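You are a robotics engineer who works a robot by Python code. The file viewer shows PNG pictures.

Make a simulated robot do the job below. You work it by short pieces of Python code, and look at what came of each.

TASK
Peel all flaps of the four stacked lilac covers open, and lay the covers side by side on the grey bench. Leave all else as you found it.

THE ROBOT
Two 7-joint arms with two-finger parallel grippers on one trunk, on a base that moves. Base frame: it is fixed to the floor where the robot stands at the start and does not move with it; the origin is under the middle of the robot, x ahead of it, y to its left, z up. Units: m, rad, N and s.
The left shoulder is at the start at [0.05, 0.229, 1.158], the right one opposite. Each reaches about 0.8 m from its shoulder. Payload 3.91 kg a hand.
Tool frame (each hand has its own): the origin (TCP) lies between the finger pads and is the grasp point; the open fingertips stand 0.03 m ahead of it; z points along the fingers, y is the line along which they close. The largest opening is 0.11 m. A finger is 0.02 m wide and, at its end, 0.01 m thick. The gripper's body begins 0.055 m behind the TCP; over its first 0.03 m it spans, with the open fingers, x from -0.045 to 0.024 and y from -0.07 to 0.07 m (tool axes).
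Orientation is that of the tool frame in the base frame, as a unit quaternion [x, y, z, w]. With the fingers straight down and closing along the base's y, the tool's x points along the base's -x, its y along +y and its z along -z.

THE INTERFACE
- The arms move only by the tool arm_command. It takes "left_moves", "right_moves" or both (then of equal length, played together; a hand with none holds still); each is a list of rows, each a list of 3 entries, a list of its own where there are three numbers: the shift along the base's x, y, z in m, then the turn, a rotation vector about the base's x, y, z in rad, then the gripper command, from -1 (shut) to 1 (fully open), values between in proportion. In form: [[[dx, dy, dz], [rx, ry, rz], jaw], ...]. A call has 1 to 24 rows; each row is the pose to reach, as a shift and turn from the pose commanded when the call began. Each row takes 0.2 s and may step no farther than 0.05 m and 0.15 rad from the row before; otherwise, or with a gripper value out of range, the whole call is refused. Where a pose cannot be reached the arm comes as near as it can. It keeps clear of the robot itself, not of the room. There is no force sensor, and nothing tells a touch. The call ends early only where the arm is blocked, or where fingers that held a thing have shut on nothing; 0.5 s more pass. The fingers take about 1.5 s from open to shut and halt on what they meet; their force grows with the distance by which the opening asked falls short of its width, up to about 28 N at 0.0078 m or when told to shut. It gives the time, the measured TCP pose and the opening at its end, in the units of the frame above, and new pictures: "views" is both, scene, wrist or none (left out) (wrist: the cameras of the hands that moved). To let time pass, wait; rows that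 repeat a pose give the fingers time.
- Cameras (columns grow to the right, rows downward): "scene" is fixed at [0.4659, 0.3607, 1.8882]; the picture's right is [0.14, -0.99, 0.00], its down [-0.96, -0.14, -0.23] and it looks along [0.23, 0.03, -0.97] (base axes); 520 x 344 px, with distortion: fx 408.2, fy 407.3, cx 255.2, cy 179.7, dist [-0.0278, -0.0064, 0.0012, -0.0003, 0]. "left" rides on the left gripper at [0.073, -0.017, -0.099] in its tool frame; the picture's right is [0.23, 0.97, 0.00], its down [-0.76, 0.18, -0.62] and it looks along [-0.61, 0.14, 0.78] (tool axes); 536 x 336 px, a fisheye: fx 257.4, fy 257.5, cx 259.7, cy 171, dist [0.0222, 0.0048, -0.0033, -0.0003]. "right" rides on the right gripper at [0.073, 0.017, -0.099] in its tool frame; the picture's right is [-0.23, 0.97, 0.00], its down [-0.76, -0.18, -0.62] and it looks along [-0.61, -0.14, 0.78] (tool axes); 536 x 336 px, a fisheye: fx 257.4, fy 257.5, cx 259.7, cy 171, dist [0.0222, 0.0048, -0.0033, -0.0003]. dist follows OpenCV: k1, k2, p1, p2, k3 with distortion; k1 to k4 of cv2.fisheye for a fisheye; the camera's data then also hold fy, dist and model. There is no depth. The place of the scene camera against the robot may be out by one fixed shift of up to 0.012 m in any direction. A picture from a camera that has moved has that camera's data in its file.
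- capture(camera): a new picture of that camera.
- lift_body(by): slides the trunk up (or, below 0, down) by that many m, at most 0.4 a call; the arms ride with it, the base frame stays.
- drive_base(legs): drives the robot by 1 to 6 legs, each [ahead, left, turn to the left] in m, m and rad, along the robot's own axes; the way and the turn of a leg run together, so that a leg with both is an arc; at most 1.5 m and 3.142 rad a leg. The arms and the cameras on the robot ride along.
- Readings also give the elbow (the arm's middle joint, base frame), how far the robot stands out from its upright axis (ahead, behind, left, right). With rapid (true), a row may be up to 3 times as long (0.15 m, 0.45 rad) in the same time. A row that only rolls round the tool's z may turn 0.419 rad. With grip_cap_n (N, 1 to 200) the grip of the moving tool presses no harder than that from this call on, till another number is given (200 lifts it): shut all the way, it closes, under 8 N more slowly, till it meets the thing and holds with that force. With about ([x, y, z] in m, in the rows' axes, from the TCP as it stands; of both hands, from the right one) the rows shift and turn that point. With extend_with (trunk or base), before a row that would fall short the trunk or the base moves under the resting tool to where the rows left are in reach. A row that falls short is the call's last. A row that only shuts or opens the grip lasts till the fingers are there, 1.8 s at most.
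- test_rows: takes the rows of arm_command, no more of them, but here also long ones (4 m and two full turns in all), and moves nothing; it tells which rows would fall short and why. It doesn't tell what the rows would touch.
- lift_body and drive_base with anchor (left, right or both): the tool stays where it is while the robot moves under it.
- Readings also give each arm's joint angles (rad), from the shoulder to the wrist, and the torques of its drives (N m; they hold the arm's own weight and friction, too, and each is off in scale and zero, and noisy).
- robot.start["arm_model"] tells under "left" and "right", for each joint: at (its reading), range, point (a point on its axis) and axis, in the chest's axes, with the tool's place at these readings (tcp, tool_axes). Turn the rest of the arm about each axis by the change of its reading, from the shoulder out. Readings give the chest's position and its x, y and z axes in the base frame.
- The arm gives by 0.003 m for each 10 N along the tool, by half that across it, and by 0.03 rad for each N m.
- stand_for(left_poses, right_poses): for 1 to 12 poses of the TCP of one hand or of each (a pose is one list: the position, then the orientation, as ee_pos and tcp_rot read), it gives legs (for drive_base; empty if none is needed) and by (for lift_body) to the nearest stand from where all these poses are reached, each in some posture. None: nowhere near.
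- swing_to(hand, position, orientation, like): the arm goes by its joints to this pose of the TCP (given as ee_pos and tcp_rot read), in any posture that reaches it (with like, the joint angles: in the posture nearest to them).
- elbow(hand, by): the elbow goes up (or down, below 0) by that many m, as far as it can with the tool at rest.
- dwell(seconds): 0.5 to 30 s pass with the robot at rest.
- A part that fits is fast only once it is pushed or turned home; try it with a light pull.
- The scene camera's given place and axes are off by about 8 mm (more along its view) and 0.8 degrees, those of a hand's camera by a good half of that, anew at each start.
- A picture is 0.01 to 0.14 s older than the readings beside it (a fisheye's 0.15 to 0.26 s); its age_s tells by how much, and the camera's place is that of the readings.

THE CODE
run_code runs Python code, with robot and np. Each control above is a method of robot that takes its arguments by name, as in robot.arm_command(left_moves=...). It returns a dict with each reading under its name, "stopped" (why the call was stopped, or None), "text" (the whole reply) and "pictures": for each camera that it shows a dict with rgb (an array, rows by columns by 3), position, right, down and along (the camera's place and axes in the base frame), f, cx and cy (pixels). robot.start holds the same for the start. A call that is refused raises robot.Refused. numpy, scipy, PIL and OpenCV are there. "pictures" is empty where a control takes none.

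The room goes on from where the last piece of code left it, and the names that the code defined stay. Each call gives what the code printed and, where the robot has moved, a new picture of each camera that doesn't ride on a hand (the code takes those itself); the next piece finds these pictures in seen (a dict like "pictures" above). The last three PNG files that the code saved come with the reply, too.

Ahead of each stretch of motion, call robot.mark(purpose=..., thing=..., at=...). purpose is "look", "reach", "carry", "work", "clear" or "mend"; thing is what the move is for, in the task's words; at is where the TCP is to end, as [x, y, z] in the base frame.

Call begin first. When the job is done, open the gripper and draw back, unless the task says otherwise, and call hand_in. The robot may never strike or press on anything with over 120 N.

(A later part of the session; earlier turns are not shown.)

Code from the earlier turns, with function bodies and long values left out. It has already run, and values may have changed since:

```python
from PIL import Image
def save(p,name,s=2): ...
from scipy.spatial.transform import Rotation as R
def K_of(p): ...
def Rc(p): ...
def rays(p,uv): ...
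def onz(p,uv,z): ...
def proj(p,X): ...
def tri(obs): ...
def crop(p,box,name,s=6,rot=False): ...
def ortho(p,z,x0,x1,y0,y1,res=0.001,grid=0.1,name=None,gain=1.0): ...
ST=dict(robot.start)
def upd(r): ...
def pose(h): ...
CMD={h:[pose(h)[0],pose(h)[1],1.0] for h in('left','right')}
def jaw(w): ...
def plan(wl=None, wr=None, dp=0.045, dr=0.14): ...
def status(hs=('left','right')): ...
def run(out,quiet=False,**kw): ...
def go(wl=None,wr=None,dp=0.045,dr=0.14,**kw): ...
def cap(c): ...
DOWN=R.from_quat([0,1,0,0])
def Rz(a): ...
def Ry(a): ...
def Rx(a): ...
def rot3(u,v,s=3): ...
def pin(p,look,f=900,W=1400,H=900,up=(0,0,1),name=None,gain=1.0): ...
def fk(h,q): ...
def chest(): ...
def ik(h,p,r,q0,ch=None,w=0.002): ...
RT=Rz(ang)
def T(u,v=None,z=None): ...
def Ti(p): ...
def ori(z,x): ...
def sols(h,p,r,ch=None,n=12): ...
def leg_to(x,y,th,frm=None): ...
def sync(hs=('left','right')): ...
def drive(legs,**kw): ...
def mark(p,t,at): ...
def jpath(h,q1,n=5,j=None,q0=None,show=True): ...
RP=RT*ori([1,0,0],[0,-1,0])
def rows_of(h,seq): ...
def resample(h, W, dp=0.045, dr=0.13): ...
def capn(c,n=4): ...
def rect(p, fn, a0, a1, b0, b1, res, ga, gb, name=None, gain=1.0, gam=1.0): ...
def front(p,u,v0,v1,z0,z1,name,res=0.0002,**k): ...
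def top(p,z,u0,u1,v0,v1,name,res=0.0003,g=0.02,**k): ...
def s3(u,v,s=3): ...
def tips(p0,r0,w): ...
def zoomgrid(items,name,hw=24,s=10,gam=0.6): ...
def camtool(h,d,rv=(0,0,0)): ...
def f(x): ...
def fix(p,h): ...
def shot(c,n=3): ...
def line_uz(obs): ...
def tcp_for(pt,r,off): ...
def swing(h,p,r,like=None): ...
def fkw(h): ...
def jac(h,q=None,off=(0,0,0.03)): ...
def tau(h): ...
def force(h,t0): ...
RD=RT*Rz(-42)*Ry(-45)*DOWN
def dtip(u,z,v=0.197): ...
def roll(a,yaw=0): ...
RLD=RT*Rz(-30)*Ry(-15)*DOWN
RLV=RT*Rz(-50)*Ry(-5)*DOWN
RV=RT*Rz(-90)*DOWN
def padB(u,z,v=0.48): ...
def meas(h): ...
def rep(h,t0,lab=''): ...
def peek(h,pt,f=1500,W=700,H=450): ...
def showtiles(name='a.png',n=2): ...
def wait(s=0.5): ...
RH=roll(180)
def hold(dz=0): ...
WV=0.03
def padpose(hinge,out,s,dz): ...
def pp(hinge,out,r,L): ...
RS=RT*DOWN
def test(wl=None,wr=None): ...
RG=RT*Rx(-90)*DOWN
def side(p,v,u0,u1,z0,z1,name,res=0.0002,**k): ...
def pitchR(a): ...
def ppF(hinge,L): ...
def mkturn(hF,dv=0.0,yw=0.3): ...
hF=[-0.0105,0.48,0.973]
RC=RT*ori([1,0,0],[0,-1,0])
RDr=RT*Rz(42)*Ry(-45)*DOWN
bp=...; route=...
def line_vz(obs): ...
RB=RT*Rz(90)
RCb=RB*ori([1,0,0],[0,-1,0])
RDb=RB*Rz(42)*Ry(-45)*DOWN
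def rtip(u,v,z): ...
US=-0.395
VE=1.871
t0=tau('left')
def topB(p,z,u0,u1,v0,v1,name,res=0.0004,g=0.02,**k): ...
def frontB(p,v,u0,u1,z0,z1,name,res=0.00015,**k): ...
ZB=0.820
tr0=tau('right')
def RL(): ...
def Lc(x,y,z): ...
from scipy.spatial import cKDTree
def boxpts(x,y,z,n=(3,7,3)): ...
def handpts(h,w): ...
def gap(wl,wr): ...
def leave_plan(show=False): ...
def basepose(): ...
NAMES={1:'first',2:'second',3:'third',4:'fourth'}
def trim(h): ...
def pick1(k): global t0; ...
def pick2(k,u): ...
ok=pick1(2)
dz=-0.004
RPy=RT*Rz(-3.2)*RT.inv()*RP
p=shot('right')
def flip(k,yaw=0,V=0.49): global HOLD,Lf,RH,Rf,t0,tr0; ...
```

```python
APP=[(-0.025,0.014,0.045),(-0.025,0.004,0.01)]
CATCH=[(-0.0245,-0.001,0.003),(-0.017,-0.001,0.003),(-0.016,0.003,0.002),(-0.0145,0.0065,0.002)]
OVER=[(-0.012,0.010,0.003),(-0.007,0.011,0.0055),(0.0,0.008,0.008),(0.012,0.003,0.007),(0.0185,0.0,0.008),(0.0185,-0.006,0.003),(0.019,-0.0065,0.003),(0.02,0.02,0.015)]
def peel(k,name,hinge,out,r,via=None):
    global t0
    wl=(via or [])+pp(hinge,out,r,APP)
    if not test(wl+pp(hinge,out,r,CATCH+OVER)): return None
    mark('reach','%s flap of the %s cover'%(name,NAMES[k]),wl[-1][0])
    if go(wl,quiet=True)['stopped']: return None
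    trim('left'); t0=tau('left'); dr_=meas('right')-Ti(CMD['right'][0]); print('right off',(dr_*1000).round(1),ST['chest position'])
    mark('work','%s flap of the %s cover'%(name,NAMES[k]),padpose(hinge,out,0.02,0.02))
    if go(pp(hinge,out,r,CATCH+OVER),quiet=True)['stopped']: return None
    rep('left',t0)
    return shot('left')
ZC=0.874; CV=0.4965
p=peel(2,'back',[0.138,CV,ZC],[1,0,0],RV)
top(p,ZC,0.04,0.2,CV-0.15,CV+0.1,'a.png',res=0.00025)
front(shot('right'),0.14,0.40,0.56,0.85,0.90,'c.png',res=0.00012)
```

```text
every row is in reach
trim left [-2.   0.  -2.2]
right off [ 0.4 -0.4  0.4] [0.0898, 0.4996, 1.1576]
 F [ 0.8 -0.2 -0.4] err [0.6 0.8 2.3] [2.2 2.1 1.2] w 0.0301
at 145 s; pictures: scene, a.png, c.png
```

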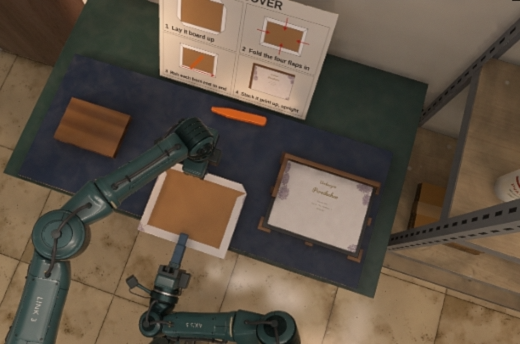

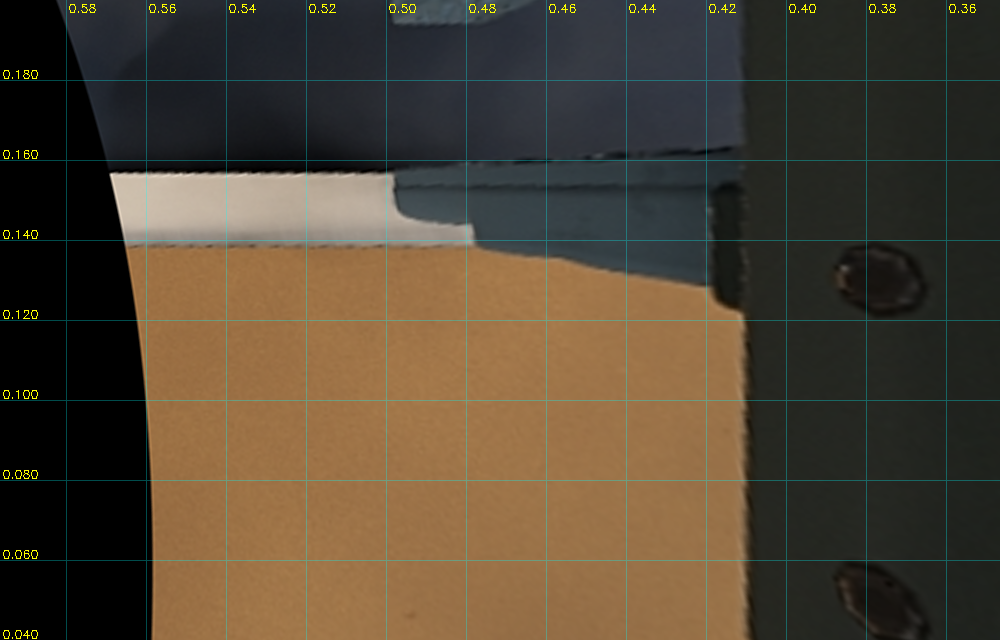

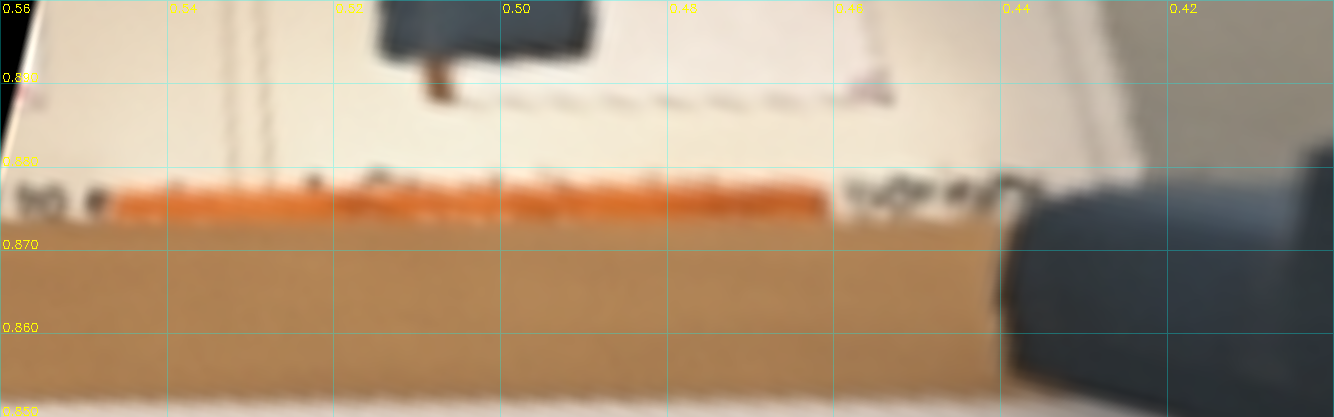

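```python
def trim(h,g=1.0):
    m=(pose(h)[0]+fkw(h))/2; print('trim',h,(RT.inv().apply(m-CMD[h][0])*1000).round(1)); CMD[h][0]=CMD[h][0]+g*(m-CMD[h][0])
def peel(k,name,hinge,out,r,via=None):
    global t0
    wl=(via or [])+pp(hinge,out,r,APP)
    if not test(wl+pp(hinge,out,r,CATCH+OVER)): return None
    mark('reach','%s flap of the %s cover'%(name,NAMES[k]),wl[-1][0])
    if go(wl,quiet=True)['stopped']: return None
    t0=tau('left'); rep('left',t0); dr_=meas('right')-Ti(CMD['right'][0]); print('right off',(dr_*1000).round(1),ST['chest position'])
    mark('work','%s flap of the %s cover'%(name,NAMES[k]),padpose(hinge,out,0.02,0.02))
    if go(pp(hinge,out,r,CATCH+OVER),quiet=True)['stopped']: return None
    rep('left',t0)
    return shot('left')
trim('left',0.9)
p=peel(2,'right',[0.045,0.3845,ZC],[0,-1,0],RS); a=top(p,ZC,-0.04,0.16,0.32,0.52,None,res=0.0003)
p=peel(2,'left',[0.045,0.6095,ZC],[0,1,0],RS); b=top(p,ZC,-0.04,0.16,0.47,0.67,None,res=0.0003)
Image.fromarray(np.hstack([b,a])).save('a.png')
top(shot('scene',6),ZC,-0.1,0.2,0.32,0.68,'c.png',res=0.0005,gam=0.7)
```

```text
trim left [1.4 1.4 1.8]
every row is in reach
 F [0. 0. 0.] err [-0.3 -1.7 -0.4] [ 1.9 -0.3 -1. ] w 0.0301
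right off [ 0.9 -0.1  0.6] [0.0906, 0.4998, 1.1571]
 F [ 0.2 -0.6 -1.2] err [-0.  -3.2 -3. ] [-0.4 -3.  -1.5] w 0.0301
every row is in reach
 F [0. 0. 0.] err [ 2.8  1.1 -1.1] [ 1.8  0.9 -1.5] w 0.0301
right off [ 0.2 -1.1  0.1] [0.089, 0.4986, 1.1571]
 F [ 0.4  0.4 -0.1] err [ 0.3 -2.2 -1.2] [ 1.  -1.6 -1.6] w 0.0301
at 160 s; pictures: scene, a.png, c.png
```

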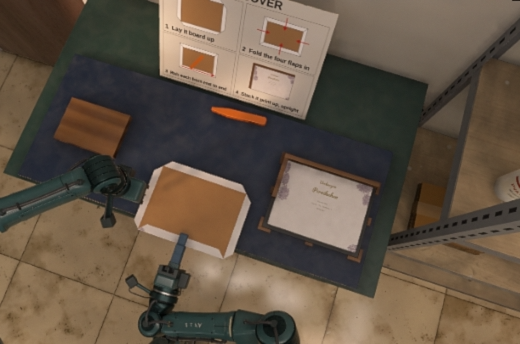

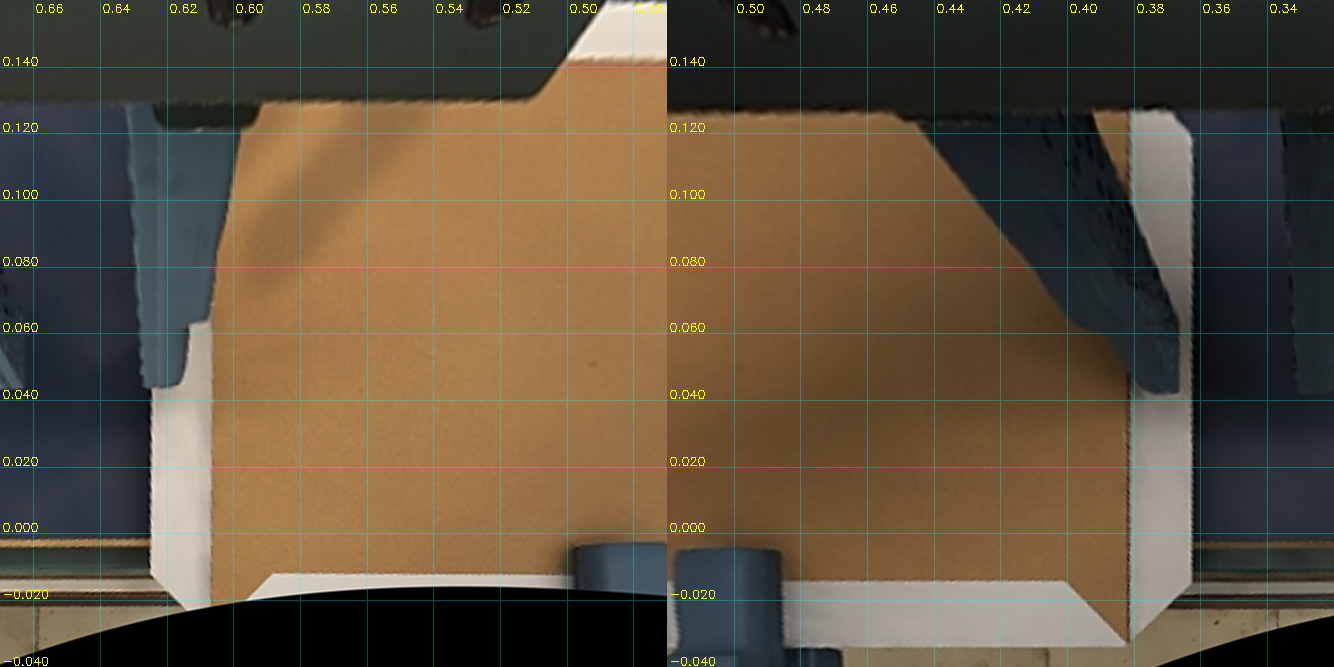

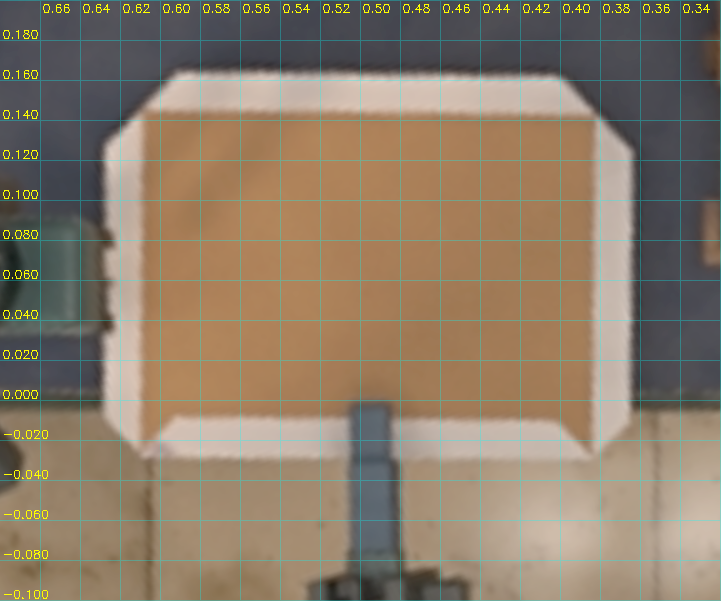

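```python
def handover(k,uf,vl,zc):
    # uf: front hinge, vl: left hinge, zc: board top, as held now
    global hF,HOr,t0,tr0
    d=np.array([-0.0145-uf,0.592-vl,0.955-zc]); p0=Ti(CMD['right'][0]); HOr=p0+d
    hF=[-0.0145,0.488,0.956]; zg=0.9542
    wl=[(T(0.05,0.655,0.958),RT*Rx(-35)*DOWN,jaw(0.035)),(T(0.0705,0.652,zg),RG,jaw(0.035)),(T(0.0705,0.587,zg),RG,jaw(0.022),0.022)]
    wr=[(T(p0+d*[0.3,0.7,0.2]),RH,-1),(T(HOr),RH,-1),(None,None,None)]
    if not test(wl,wr): return False
    mark('reach','left edge of the %s cover'%NAMES[k],wl[-1][0])
    if go(wl,wr)['stopped']: return False
    go([(None,None,-1)],quiet=True); rep('left',t0); rep('right',tr0)
    if not 0.0008<ST['left_gripper_width']<0.004: return False
    mark('reach','front flap of the %s cover'%NAMES[k],ppF(hF,APP)[-1][0])
    go(wr=[(None,None,jaw(WV))],quiet=True); rep('left',t0); rep('right',tr0); print(ST['time_s'])
    return True
trim('left',0.8)
print(handover(2,-0.0325,0.608,ZC))
p=shot('right'); pin(p,T(0.0,0.5,0.957),f=900,W=1200,H=600,name='a.png',gain=1.2)
top(shot('scene',6),0.955,-0.1,0.2,0.32,0.68,'c.png',res=0.0005,gam=0.7)
```

```text
trim left [ 0.6 -1.9 -1.4]
every row is in reach
left pos [0.6295 0.6288 0.956 ] err [0.0012 0.0016 0.0018] rerr [-0.001  0.006 -0.001] w 0.022 
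   q [0.826, 0.799, -0.93, 1.115, 2.702, -1.403, -0.161] tau [13.75, 5.04, 5.54, 2.49, 0.97, -0.14, 0.03] elb [0.3778, 0.8984, 1.012]
right pos [0.5205 0.5327 0.9559] err [-0.0027  0.0002  0.0009] rerr [ 0.     0.004 -0.003] w 0.0025 
   q [1.068, -0.08, -1.855, 1.73, -0.489, -1.909, -3.002] tau [16.15, -2.34, 4.97, 1.91, -1.02, -0.09, 0.06] elb [0.376, 0.2691, 1.0053]
t 163.4 base [0.0856, 0.5019, -0.159] chest [0.0887, 0.4991, 1.1585]
 F [ 1.3 -1.8 -4.4] err [0.9 1.6 1.8] [1.  0.4 1.7] w 0.0016
 F [-3.3 -0.8 -0.2] err [-2.5 -0.5  1.2] [-1.6 -1.   1.7] w 0.0025
 F [ 1.2 -1.9 -5.2] err [0.9 1.7 1.6] [1.2 1.3 1.8] w 0.0016
 F [-3.2 -0.9  0.6] err [-2.4 -0.5  1.2] [-1.6 -1.   1.7] w 0.0302
164.9
True
at 165 s; pictures: scene, a.png, c.png
```

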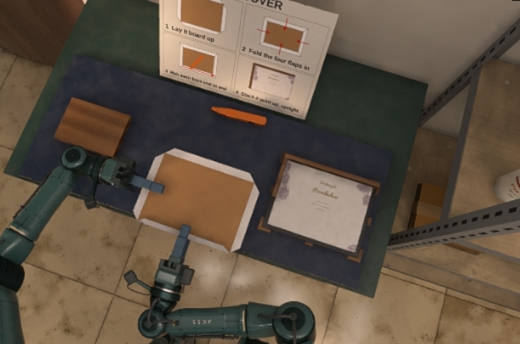

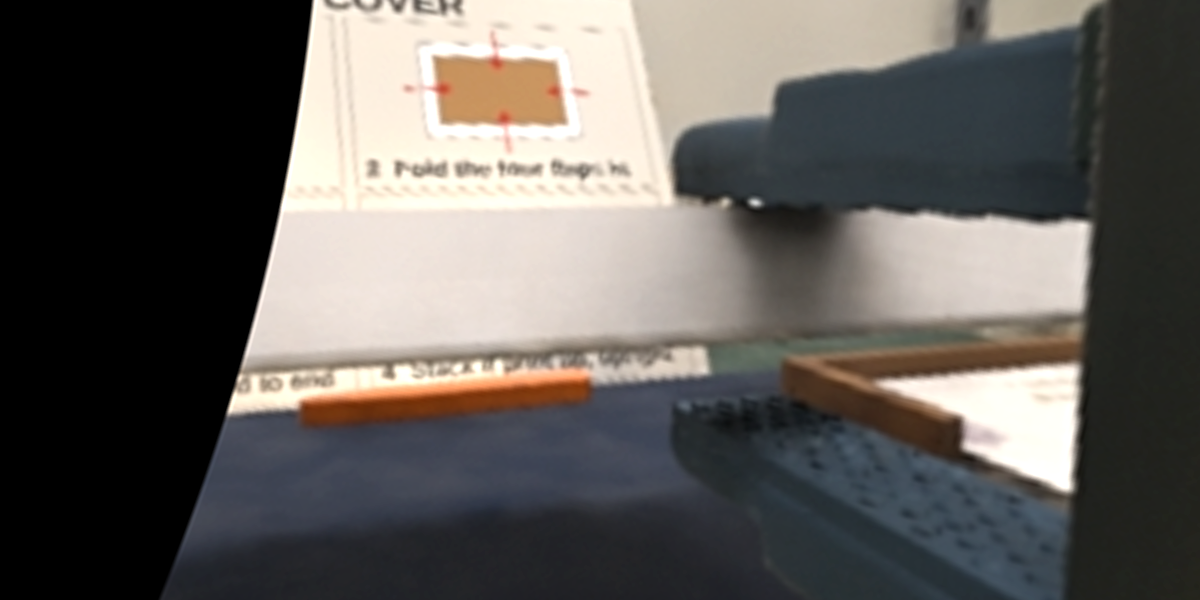

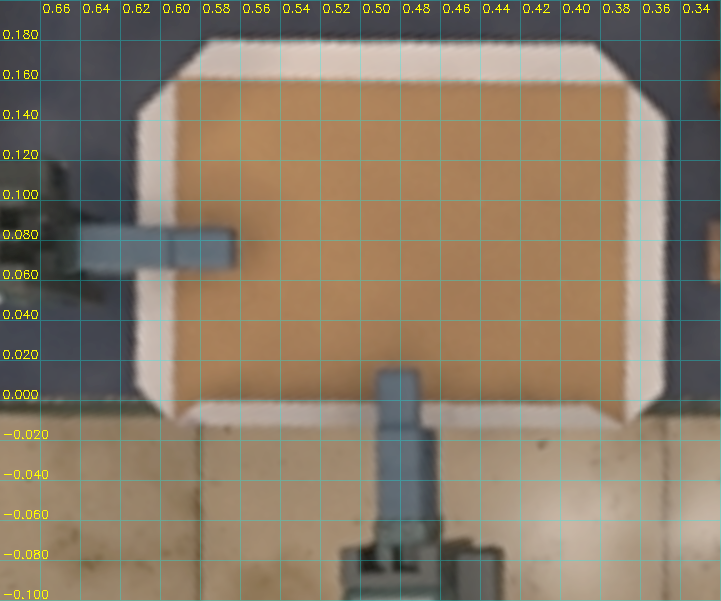

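```python
def rpad(s,dz,w=None):
    w=w or WV
    return T(hF[0]-s-0.03+RU,HOr[1],hF[2]+dz-w/2-RZ)
RU=0.002; RZ=0.0013
print(Ti(CMD['right'][0]),Ti(rpad(-0.026,0.0155)))
mark('work','front flap of the second cover',rpad(0.009,-0.0065))
wr=[(rpad(-0.017,0.016),RH,None,0.005),(rpad(-0.005,0.014),RH,None,0.006)]
print(test(wr=wr+[(rpad(0.006,0.004),RH,None),(rpad(0.009,-0.0065),RH,None)]))
go(wr=wr); rep('right',tr0); rep('left',t0)
p=shot('right'); pin(p,T(-0.02,0.5,0.957),f=900,W=1200,H=600,name='a.png',gain=1.2)
top(shot('scene',6),0.955,-0.1,0.2,0.32,0.68,'c.png',res=0.0005,gam=0.7)
```

```text
[-0.0163  0.4753  0.955 ] [-0.0165  0.4753  0.9552]
every row is in reach
True
right pos [0.4995 0.5354 0.9545] err [-0.0028 -0.0009  0.0008] rerr [ 0.     0.004 -0.003] w 0.0302 
   q [1.052, -0.098, -1.878, 1.766, -0.506, -1.969, -3.016] tau [13.77, -2.61, 4.41, 1.92, -0.99, -0.19, 0.14] elb [0.3701, 0.2726, 1.0017]
t 166.4 base [0.0856, 0.5019, -0.159] chest [0.0887, 0.499, 1.1586]
 F [-1.6 -0.5  0.6] err [-2.6 -1.4  0.8] [-1.5 -0.9  1.6] w 0.0302
 F [ 1.1 -0.8 -5.1] err [1.  1.7 1.9] [1.2 1.2 1.8] w 0.0016
at 166 s; pictures: scene, a.png, c.png
```

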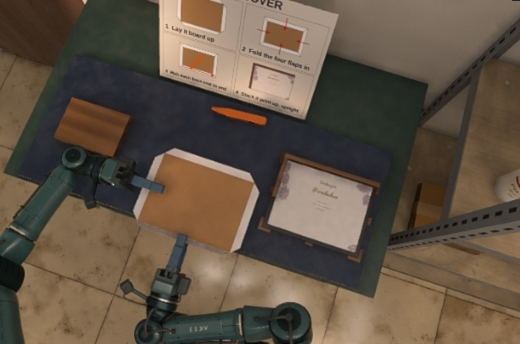

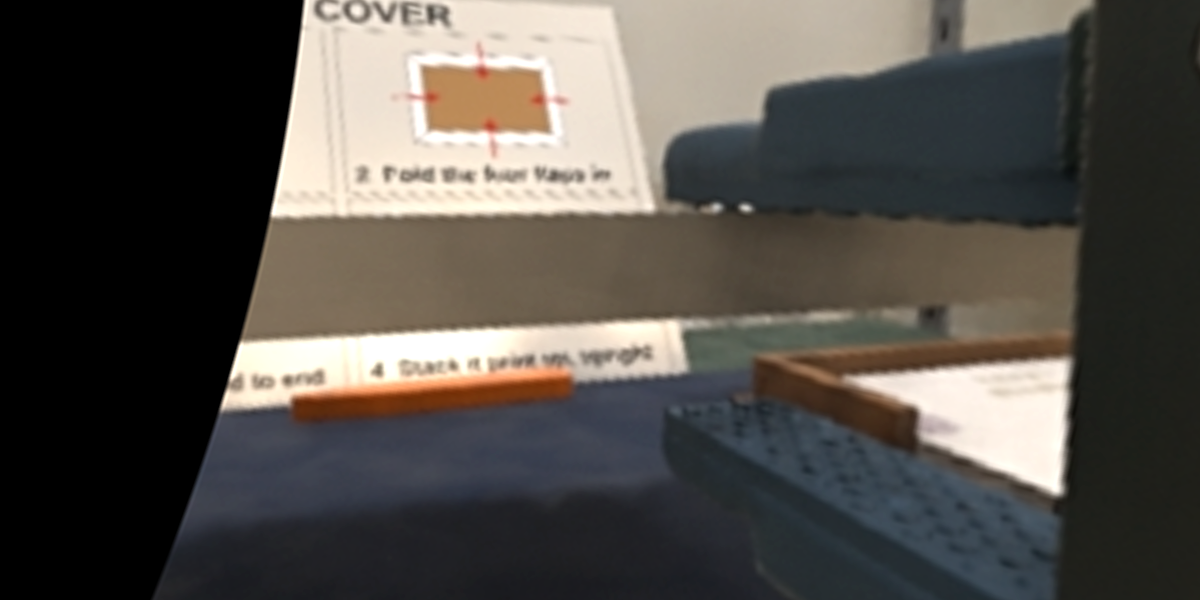

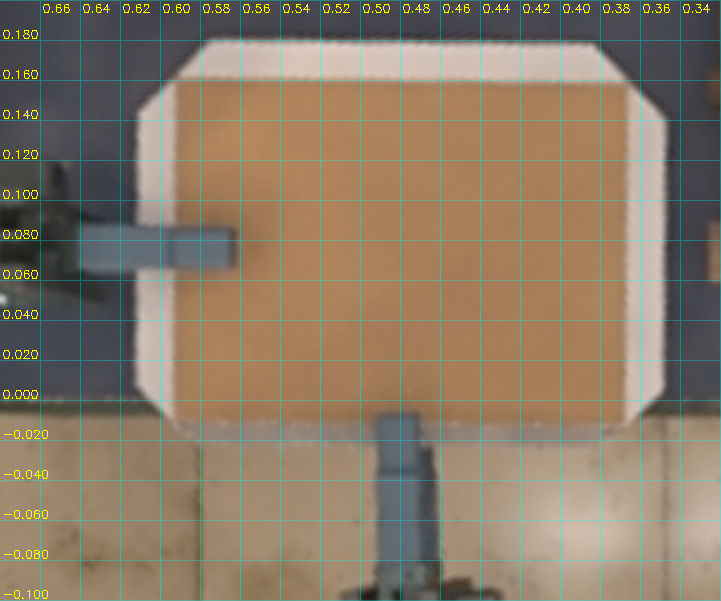

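```python
def front2(k):
    wr=[(rpad(0.005,0.005),RH,None,0.007),(rpad(0.009,0.0),RH,None,0.007),(rpad(0.009,-0.006),RH,None,0.003),(rpad(0.0095,-0.0065),RH,None),(rpad(0.018,0.004),roll(177,7),None,0.008),(rpad(0.028,0.012),roll(172,14),None,0.008)]
    if not test(wr=wr): return False
    go(wr=wr); rep('right',tr0); rep('left',t0)
    p=shot('right'); pin(p,T(-0.02,0.48,0.957),f=900,W=1200,H=500,name='a.png',gain=1.3)
    top(shot('scene',6),0.955,-0.1,0.2,0.32,0.68,'c.png',res=0.0005,gam=0.7); return True
print(front2(2))
```

```text
every row is in reach
right pos [0.4694 0.5415 0.9528] err [-0.0004 -0.0006  0.0011] rerr [ 0.002  0.001 -0.004] w 0.0302 
   q [1.054, -0.014, -1.943, 1.937, -0.578, -1.862, -2.883] tau [12.6, -2.55, 4.2, 1.72, -1.03, -0.2, 0.12] elb [0.369, 0.2457, 0.9985]
t 168.8 base [0.0856, 0.5018, -0.159] chest [0.0887, 0.499, 1.1586]
 F [-0.9 -0.5  0.6] err [-0.3 -0.7  1.1] [-0.7 -0.1  2.1] w 0.0302
 F [ 1.  -1.2 -5. ] err [0.9 1.7 1.7] [1.2 1.2 1.9] w 0.0016
True
at 169 s; pictures: scene, a.png, c.png
```

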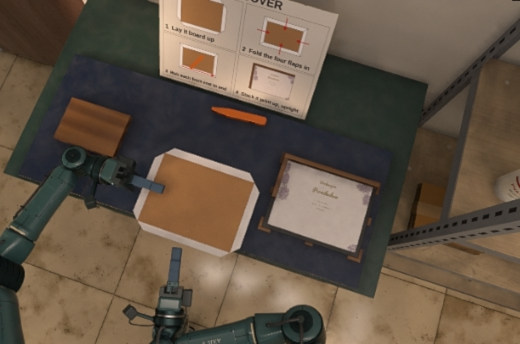

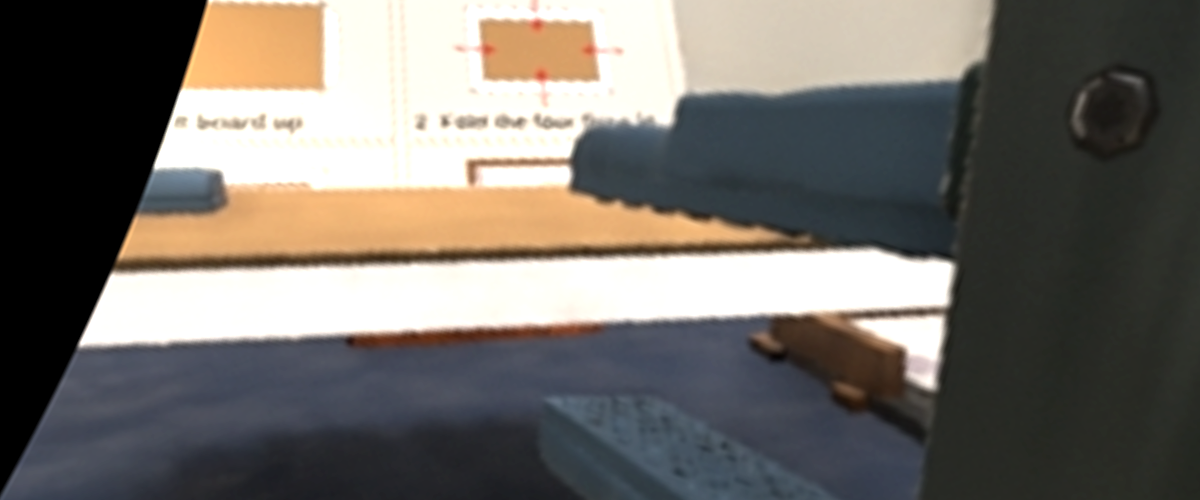

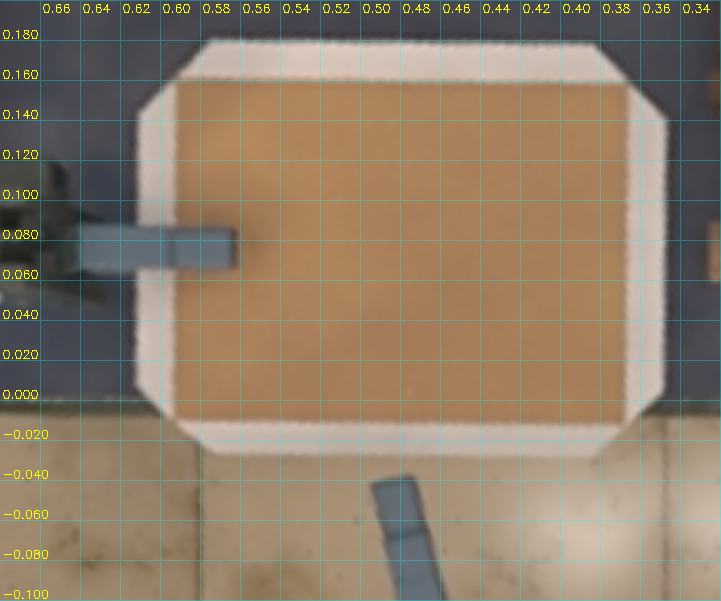

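```python
p=shot('right'); v=pin(p,T(-0.02,0.48,0.957),f=900,W=1200,H=500); o=Ti(p['position']); print(o)
def ray_t(v,uv): return RT.inv().apply(rays(v,uv)[0])
d=ray_t(v,(450,262)); H=o+d*(-0.016-o[0])/d[0]; print('hinge',H)
d=ray_t(v,(450,333))
for a in range(-40,11,5):
    e=np.array([H[0]-0.0186*np.cos(np.radians(a)),H[2]+0.0186*np.sin(np.radians(a))]); print(a,round((o[2]+d[2]*(e[0]-o[0])/d[0]-e[1])*1000,1),end='; ')
```

```text
[-0.1776  0.515   0.9806]
hinge [-0.016   0.5067  0.9551]
-40 2.3; -35 1.3; -30 0.1; -25 -1.2; -20 -2.5; -15 -3.9; -10 -5.4; -5 -7.0; 0 -8.6; 5 -10.2; 10 -11.9;
at 169 s; pictures: none, as the robot has not moved
```

```python
wait(0.8)
p=shot('right'); print(Ti(p['position'])); front(p,-0.016,0.43,0.54,0.93,0.975,'a.png',res=0.0001)
top(shot('scene',6),0.955,-0.1,0.2,0.32,0.68,'c.png',res=0.0005,gam=0.7)
```

```text
[-0.1776  0.5138  0.98  ]
at 170 s; pictures: scene, a.png, c.png
```

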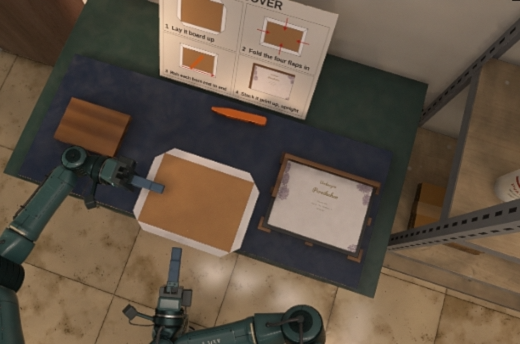

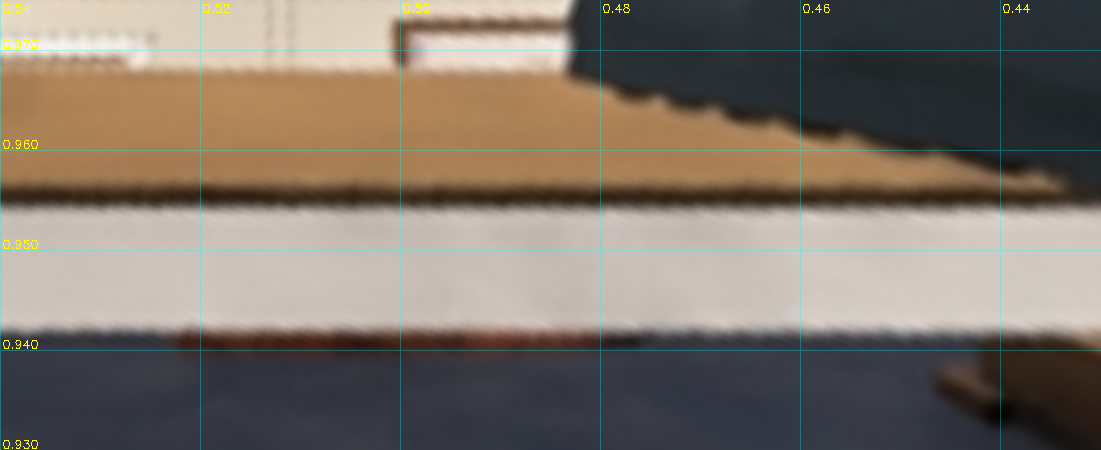

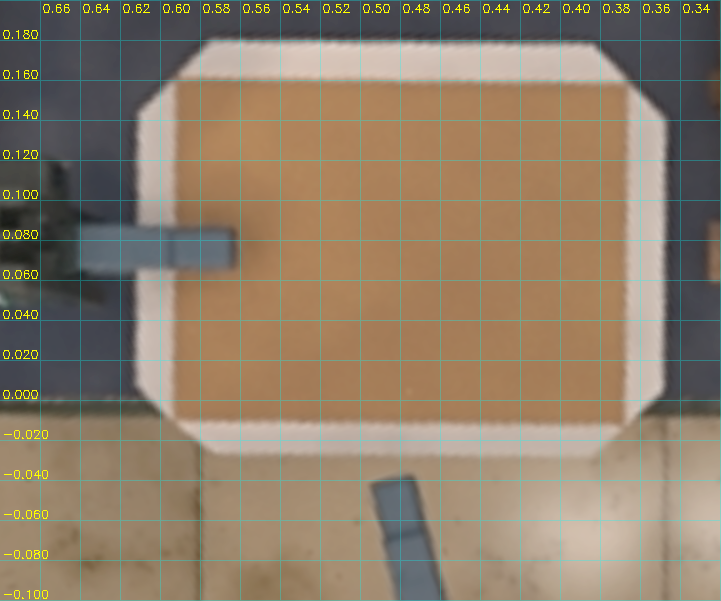

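```python
offc=Ti(p['tool'][0])-Ti(CMD['right'][0]); print(offc)
Rn=roll(172,14)
def lowtip(s,z): return tcp_for(T(np.array([-0.016-s,0.483,z])-offc),Rn,[0,-WV/2,0.03])
print(Ti(CMD['right'][0]),Ti(lowtip(0.028,0.938)))
wr=[(lowtip(0.013,0.939),Rn,None,0.008),(lowtip(0.011,0.955),Rn,None,0.008),(lowtip(0.011,0.961),Rn,None,0.003),(lowtip(0.026,0.962),Rn,None,0.005)]
if test(wr=wr):
    mark('mend','front flap of the second cover',wr[-1][0])
    go(wr=wr)
    p=shot('right'); print(Ti(p['position'])); front(p,-0.016,0.43,0.54,0.93,0.975,'a.png',res=0.0001)
    top(shot('scene',6),0.955,-0.1,0.2,0.32,0.68,'c.png',res=0.0005,gam=0.7)
```

```text
[-0.0008 -0.0011  0.0005]
[-0.0705  0.4753  0.9517] [-0.0718  0.4748  0.9524]
every row is in reach
right pos [0.4677 0.5403 0.9767] err [-0.0027 -0.0012  0.0003] rerr [ 0.001 -0.    -0.005] w 0.0302 
   q [1.087, -0.014, -1.906, 1.991, -0.55, -1.888, -2.929] tau [13.31, -2.31, 4.51, 1.87, -1.01, -0.12, 0.07] elb [0.374, 0.2498, 1.0086]
t 172.1 base [0.0856, 0.5019, -0.159] chest [0.0886, 0.4991, 1.1586]
[-0.1791  0.5136  1.004 ]
at 172 s; pictures: scene, a.png, c.png
```

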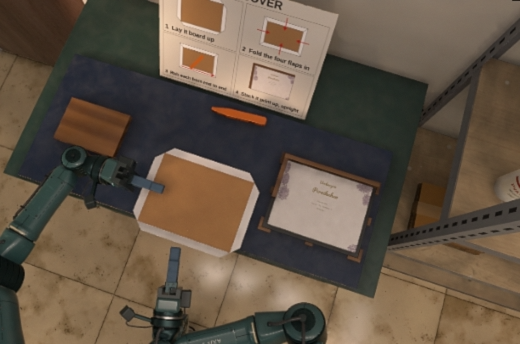

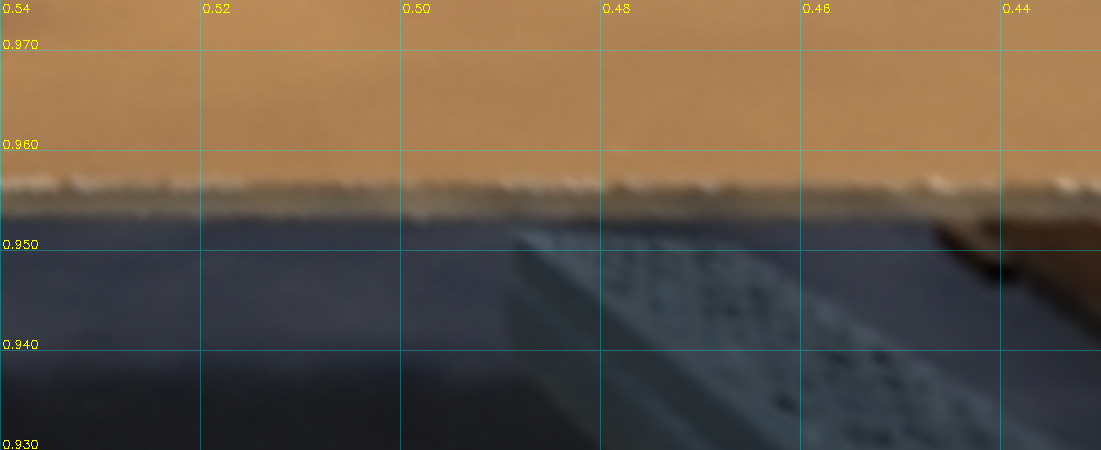

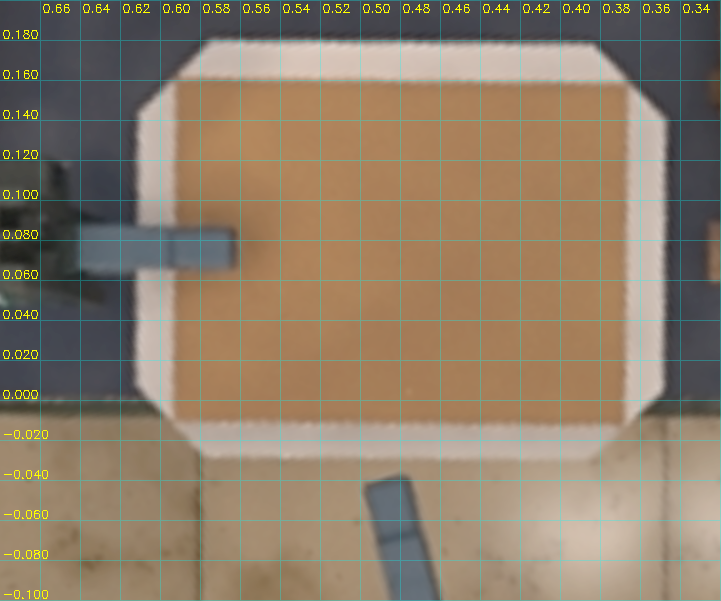

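```python
def uptip(s,z): return tcp_for(T(np.array([-0.016-s,0.483,z])-offc),Rn,[0,WV/2,0.03])
wr=[(uptip(0.018,0.975),Rn,None,0.01),(uptip(0.013,0.965),Rn,None,0.008),(uptip(0.013,0.9535),Rn,None,0.004),(uptip(0.028,0.962),Rn,None,0.006)]
if test(wr=wr):
    mark('mend','front flap of the second cover',wr[-1][0])
    go(wr=wr)
    p=shot('right'); print(Ti(p['position'])); front(p,-0.016,0.43,0.54,0.93,0.975,'a.png',res=0.0001)
    top(shot('scene',6),0.955,-0.1,0.2,0.32,0.68,'c.png',res=0.0005,gam=0.7)
```

```text
every row is in reach
right pos [0.4663 0.5455 0.9488] err [-0.0018 -0.0005  0.0021] rerr [ 0.001 -0.    -0.005] w 0.0302 
   q [1.04, -0.028, -1.955, 1.922, -0.59, -1.871, -2.88] tau [12.72, -2.71, 4.33, 2.06, -1.01, -0.17, 0.07] elb [0.3663, 0.2542, 0.9942]
t 174.5 base [0.0856, 0.5019, -0.159] chest [0.0886, 0.4991, 1.1586]
[-0.1822  0.518   0.9757]
at 175 s; pictures: scene, a.png, c.png
```

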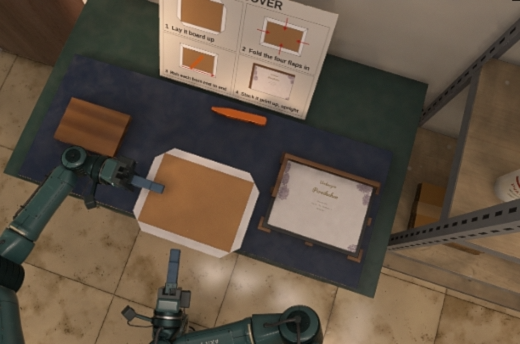

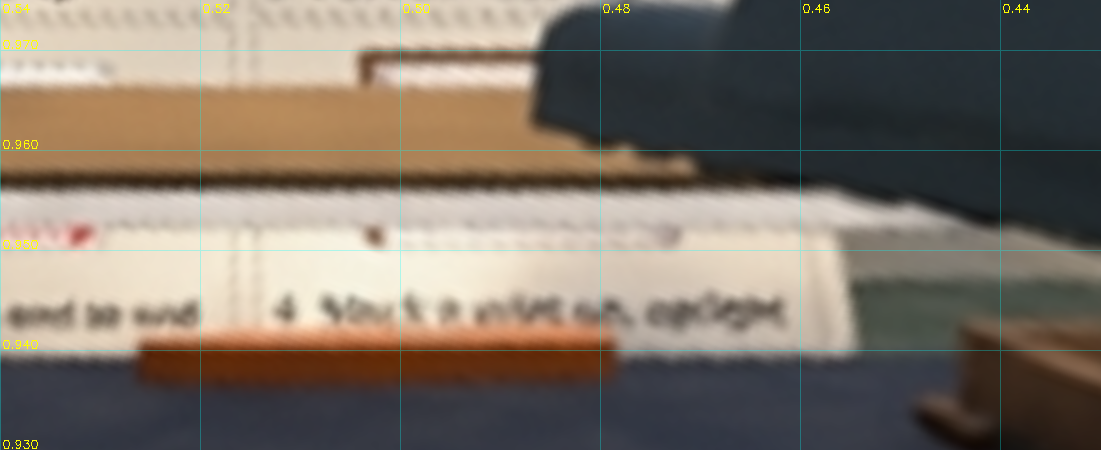

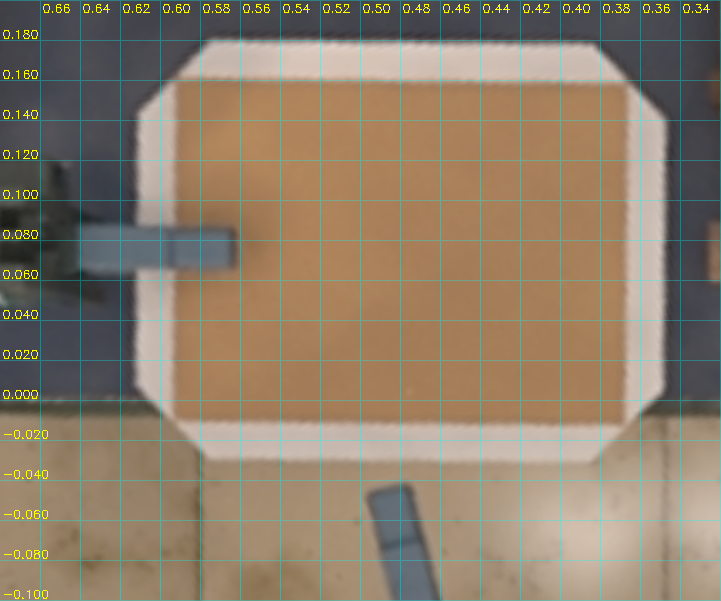

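```python
COVL=boxpts((-.105,.105),(-.003,.003),(-.025,.24),(15,1,18))
def gap2(wl,wr):
    o=plan(wl,wr); g=[]; zl=[]
    for a,b in zip(o['left'],o['right']):
        A=a[0]+a[1].apply(np.vstack([handpts('left',0),COVL])); B=b[0]+b[1].apply(handpts('right',(b[2]+1)*.055))
        g.append(cKDTree(A).query(B)[0].min()); Bt=Ti(B); m=Bt[:,0]>-0.02; zl.append(Bt[m,2].min() if m.any() else 9)
    print('rows',len(g),'gaps',np.round(g,3)[::2],'right min z',round(min(zl),3)); return min(g[2:]),min(zl)
def carry_plan():
    rl=RL()*RT.inv()
    rf=(Lc(0.51,-0.13,1.05),rl*RDr,-1)
    r1=(T(-0.075,0.38,0.99),roll(155,14),jaw(0.025))
    qa,e,_=ik('right',r1[0],r1[1],ST['right_joint angles'])
    qb,e,_=ik('right',rf[0],rf[1],[0.962,0.738,-0.721,2.019,1.098,-1.347,0.251])
    W=jpath('right',qb,6,j=-1,q0=qa,show=False)
    WR=[r1]+[(r1[0]+(rf[0]-r1[0])*s+RT.apply([0,-0.03,0.015])*np.sin(np.pi*s),w[1],w[2]) for s,w in zip(np.arange(1,7)/6,W)]; WR[-1]=rf
    l0=CMD['left']; lf=(Lc(0.49,0.02,0.945),rl*RC,-1); rv=(lf[1]*l0[1].inv()).as_rotvec()
    WL=[(l0[0]+(lf[0]-l0[0])*s**1.5,R.from_rotvec(rv*s)*l0[1],-1) for s in np.arange(1,8)/7]
    return WL,WR
wl,wr=carry_plan(); g=gap2(wl,wr); ok=test(wl,wr)
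```

```text
rows 36 gaps [0.02  0.05  0.058 0.067 0.074 0.08  0.087 0.091 0.096 0.1   0.102 0.104
 0.1   0.093 0.088 0.085 0.081 0.078] right min z 0.991
every row is in reach
at 175 s; pictures: scene
```

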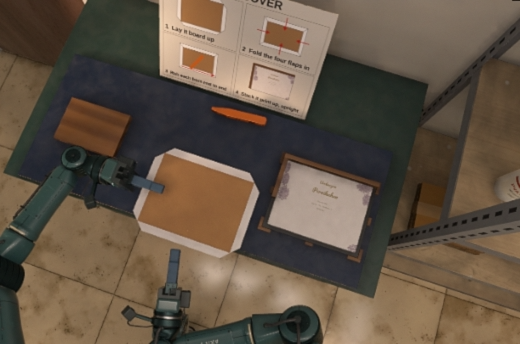

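```python
def carry(k,us):
    global US
    US=us
    wl,wr=carry_plan(); g=gap2(wl,wr)
    if not(g[0]>0.025 and g[1]>0.9 and test(wl,wr)): return False
    mark('carry',NAMES[k]+' opened cover',T(US,VE-0.039,ZB+0.002))
    if go(wl,wr)['stopped']: return False
    r=drive(route([bp(min(-0.74,US-0.05),0.62,0),bp(US-0.01,1.325,92)])); print(basepose(),ST['left_gripper_width'])
    look_bench(); return not r['stopped']
def look_bench():
    l=shot('left'); r=shot('right')
    a=topB(l,0.822,US-0.25,US+0.25,1.8,2.3,None,res=0.0008,g=0.05,gam=0.7); b=topB(r,0.82,US-0.4,US+0.35,1.8,2.3,None,res=0.0008,g=0.05,gam=0.7)
    Image.fromarray(np.hstack([a,b])).save('a.png'); crop(r,(0,0,536,336),'b.png',2,True)
print(carry(2,-0.635))
```

```text
rows 36 gaps [0.02  0.05  0.058 0.067 0.074 0.08  0.087 0.091 0.096 0.1   0.102 0.104
 0.1   0.093 0.088 0.085 0.081 0.078] right min z 0.991
every row is in reach
left pos [0.5721 0.4455 0.945 ] err [-0.0005  0.0014  0.    ] rerr [-0.002  0.002 -0.003] w 0.0016 
   q [0.442, 0.279, -1.136, 1.908, 2.192, 1.236, -0.262] tau [10.63, -2.46, 3.8, 5.61, -1.09, -0.22, -0.04] elb [0.3205, 0.7646, 0.8903]
right pos [0.5686 0.2911 1.0509] err [ 0.     -0.0017  0.0009] rerr [-0.001 -0.003  0.003] w 0.0 
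   q [0.691, 0.272, -0.213, 2.028, 0.782, -1.796, -0.072] tau [16.4, 0.99, 2.22, 2.32, -0.02, 0.7, 0.04] elb [0.2922, 0.1573, 0.9386]
t 182.8 base [0.0856, 0.5019, -0.159] chest [0.0887, 0.4992, 1.158]
stopped None [0.0822, 1.4742, 1.369] t 190.0
[-0.6164  1.3244 88.5956] 0.0016
True
at 190 s; pictures: scene, a.png, b.png
```

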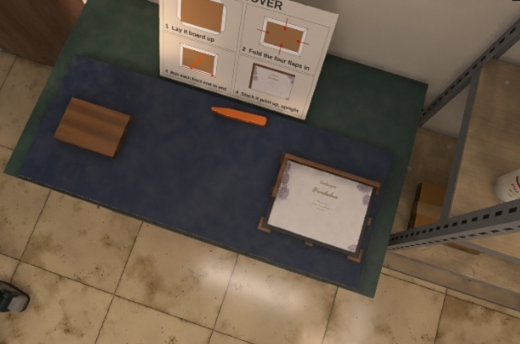

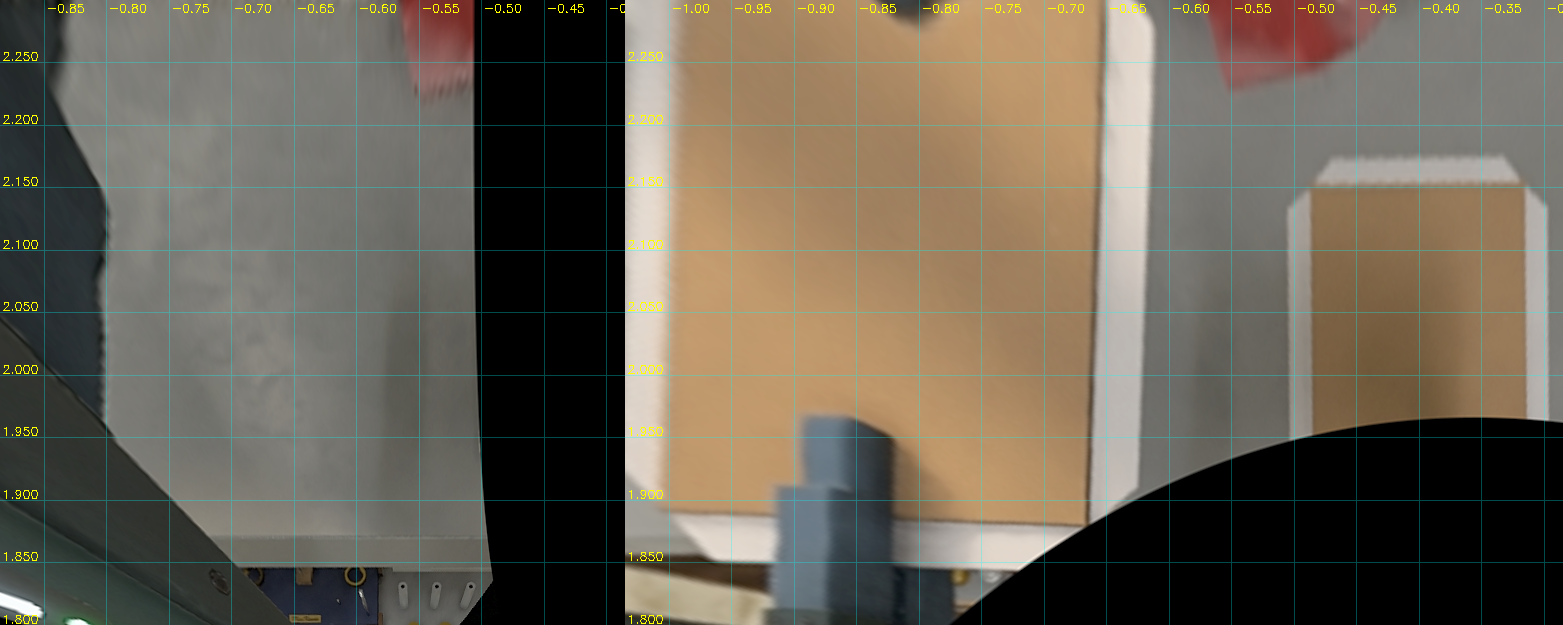

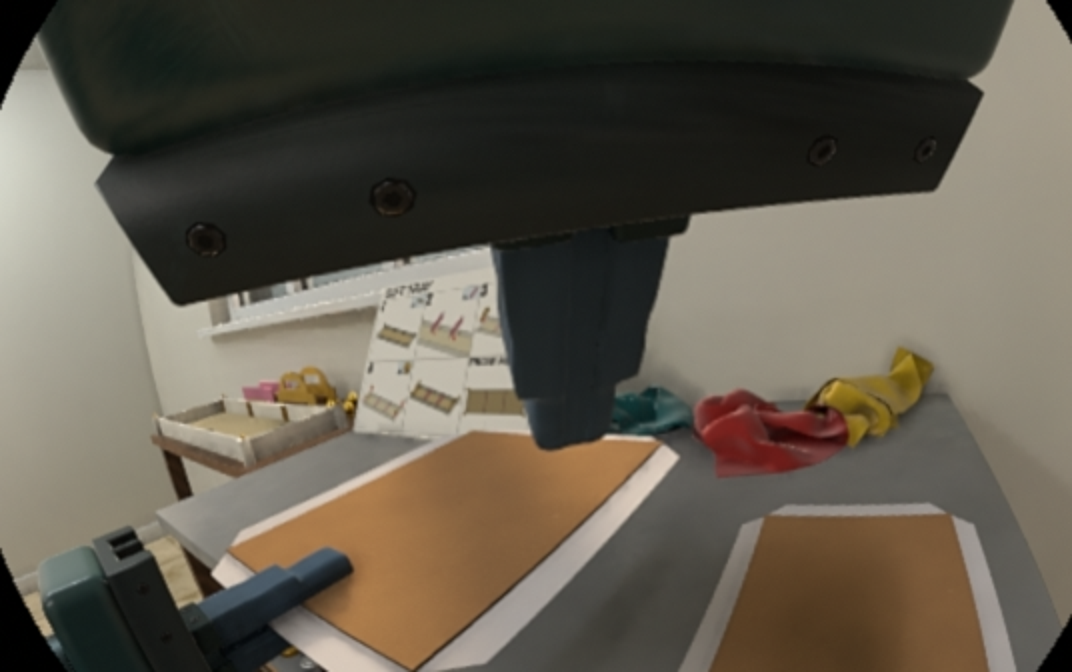

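```python
def place(k,yaw=0):
    global t0,tr0
    Rc_=RB*Rz(yaw)*RB.inv()*RCb
    wl=[(T(US,VE-0.042,ZB+0.03),Rc_,-1,0.03),(T(US,VE-0.040,ZB+0.008),Rc_,-1,0.011),(T(US,VE-0.040,ZB+0.004),Rc_,-1,0.004)]
    wr=[(rtip(US,VE+0.055,ZB+0.07),RDb,-1),(rtip(US,VE+0.066,ZB+0.025),RDb,-1),(rtip(US,VE+0.066,ZB+0.013),RDb,-1,0.007)]
    if not test(wl+[wl[-1]]*2,wr+[(rtip(US,VE+0.066,ZB-0.0005),RDb,-1),(rtip(US,VE+0.163,ZB-0.0005),RDb,-1)]): return False
    mark('carry',NAMES[k]+' opened cover',wl[-1][0])
    if go(wl,wr)['stopped']: return False
    trim('left',0.7); trim('right',0.7); t0=tau('left'); tr0=tau('right')
    go([(T(US,VE-0.040,ZB+0.0015),Rc_,-1),(None,None,None)],[(rtip(US,VE+0.066,ZB+0.006),RDb,-1),(rtip(US,VE+0.066,ZB-0.0005),RDb,-1,0.0035)],quiet=True); rep('left',t0); rep('right',tr0)
    if force('right',tr0)[2]<2.5: return False
    go([(None,None,jaw(0.025))],quiet=True); rep('left',t0); rep('right',tr0)
    p=shot('left'); pin(p,T(US,1.87,0.83),f=800,W=1200,H=500,name='a.png',gain=1.5)
    return ST['left_gripper_width']>0.02
def slide(k):
    mark('carry',NAMES[k]+' opened cover',rtip(US,VE+0.163,ZB-0.0005))
    go(wr=[(rtip(US,VE+0.163,ZB-0.0005),RDb,-1,0.015)],quiet=True); rep('right',tr0)
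    p=shot('left'); pin(p,T(US,1.92,0.83),f=900,W=1200,H=500,name='b.png',gain=1.5)
    p=shot('right'); crop(p,(0,0,536,336),'c.png',2,True)
print(place(2,0.5))
```

```text
every row is in reach
left pos [0.1541 1.9764 0.8247] err [0.0009 0.0003 0.0007] rerr [-0.004  0.    -0.01 ] w 0.0016 
   q [0.396, 0.239, -1.183, 1.499, 1.974, 1.121, 0.131] tau [10.33, -2.49, 3.21, 5.46, -1.08, 0.1, -0.06] elb [-0.1619, 1.7005, 0.8768]
right pos [0.1817 2.0675 0.8612] err [ 0.0021 -0.0006  0.0003] rerr [-0.001  0.004 -0.001] w 0.0 
   q [0.658, -0.014, -0.532, 1.304, 0.49, -1.11, -0.225] tau [19.17, -2.23, 1.84, 3.87, 0.03, 0.67, 0.09] elb [0.3431, 1.6757, 0.9224]
t 192.4 base [0.0821, 1.4744, 1.369] chest [0.082, 1.4713, 1.1572]
trim left [0.6 0.5 0.2]
trim right [ 1.7 -0.4  0.8]
 F [ 0.3  0.9 -0.7] err [0.2 0.1 0.9] [-0.2  0.2 -0.8] w 0.0016
 F [ 1.  -0.7  5.2] err [-0.8  0.3  2.7] [-0.7 -1.   3. ] w 0.0
 F [0.2 0.3 0.7] err [ 0.3 -0.2  1.2] [ 0.1 -0.4 -0.7] w 0.0248
 F [0.5 0.5 4.3] err [-0.8  0.3  2.6] [-0.9 -1.5  2. ] w 0.0
True
at 194 s; pictures: scene, a.png
```

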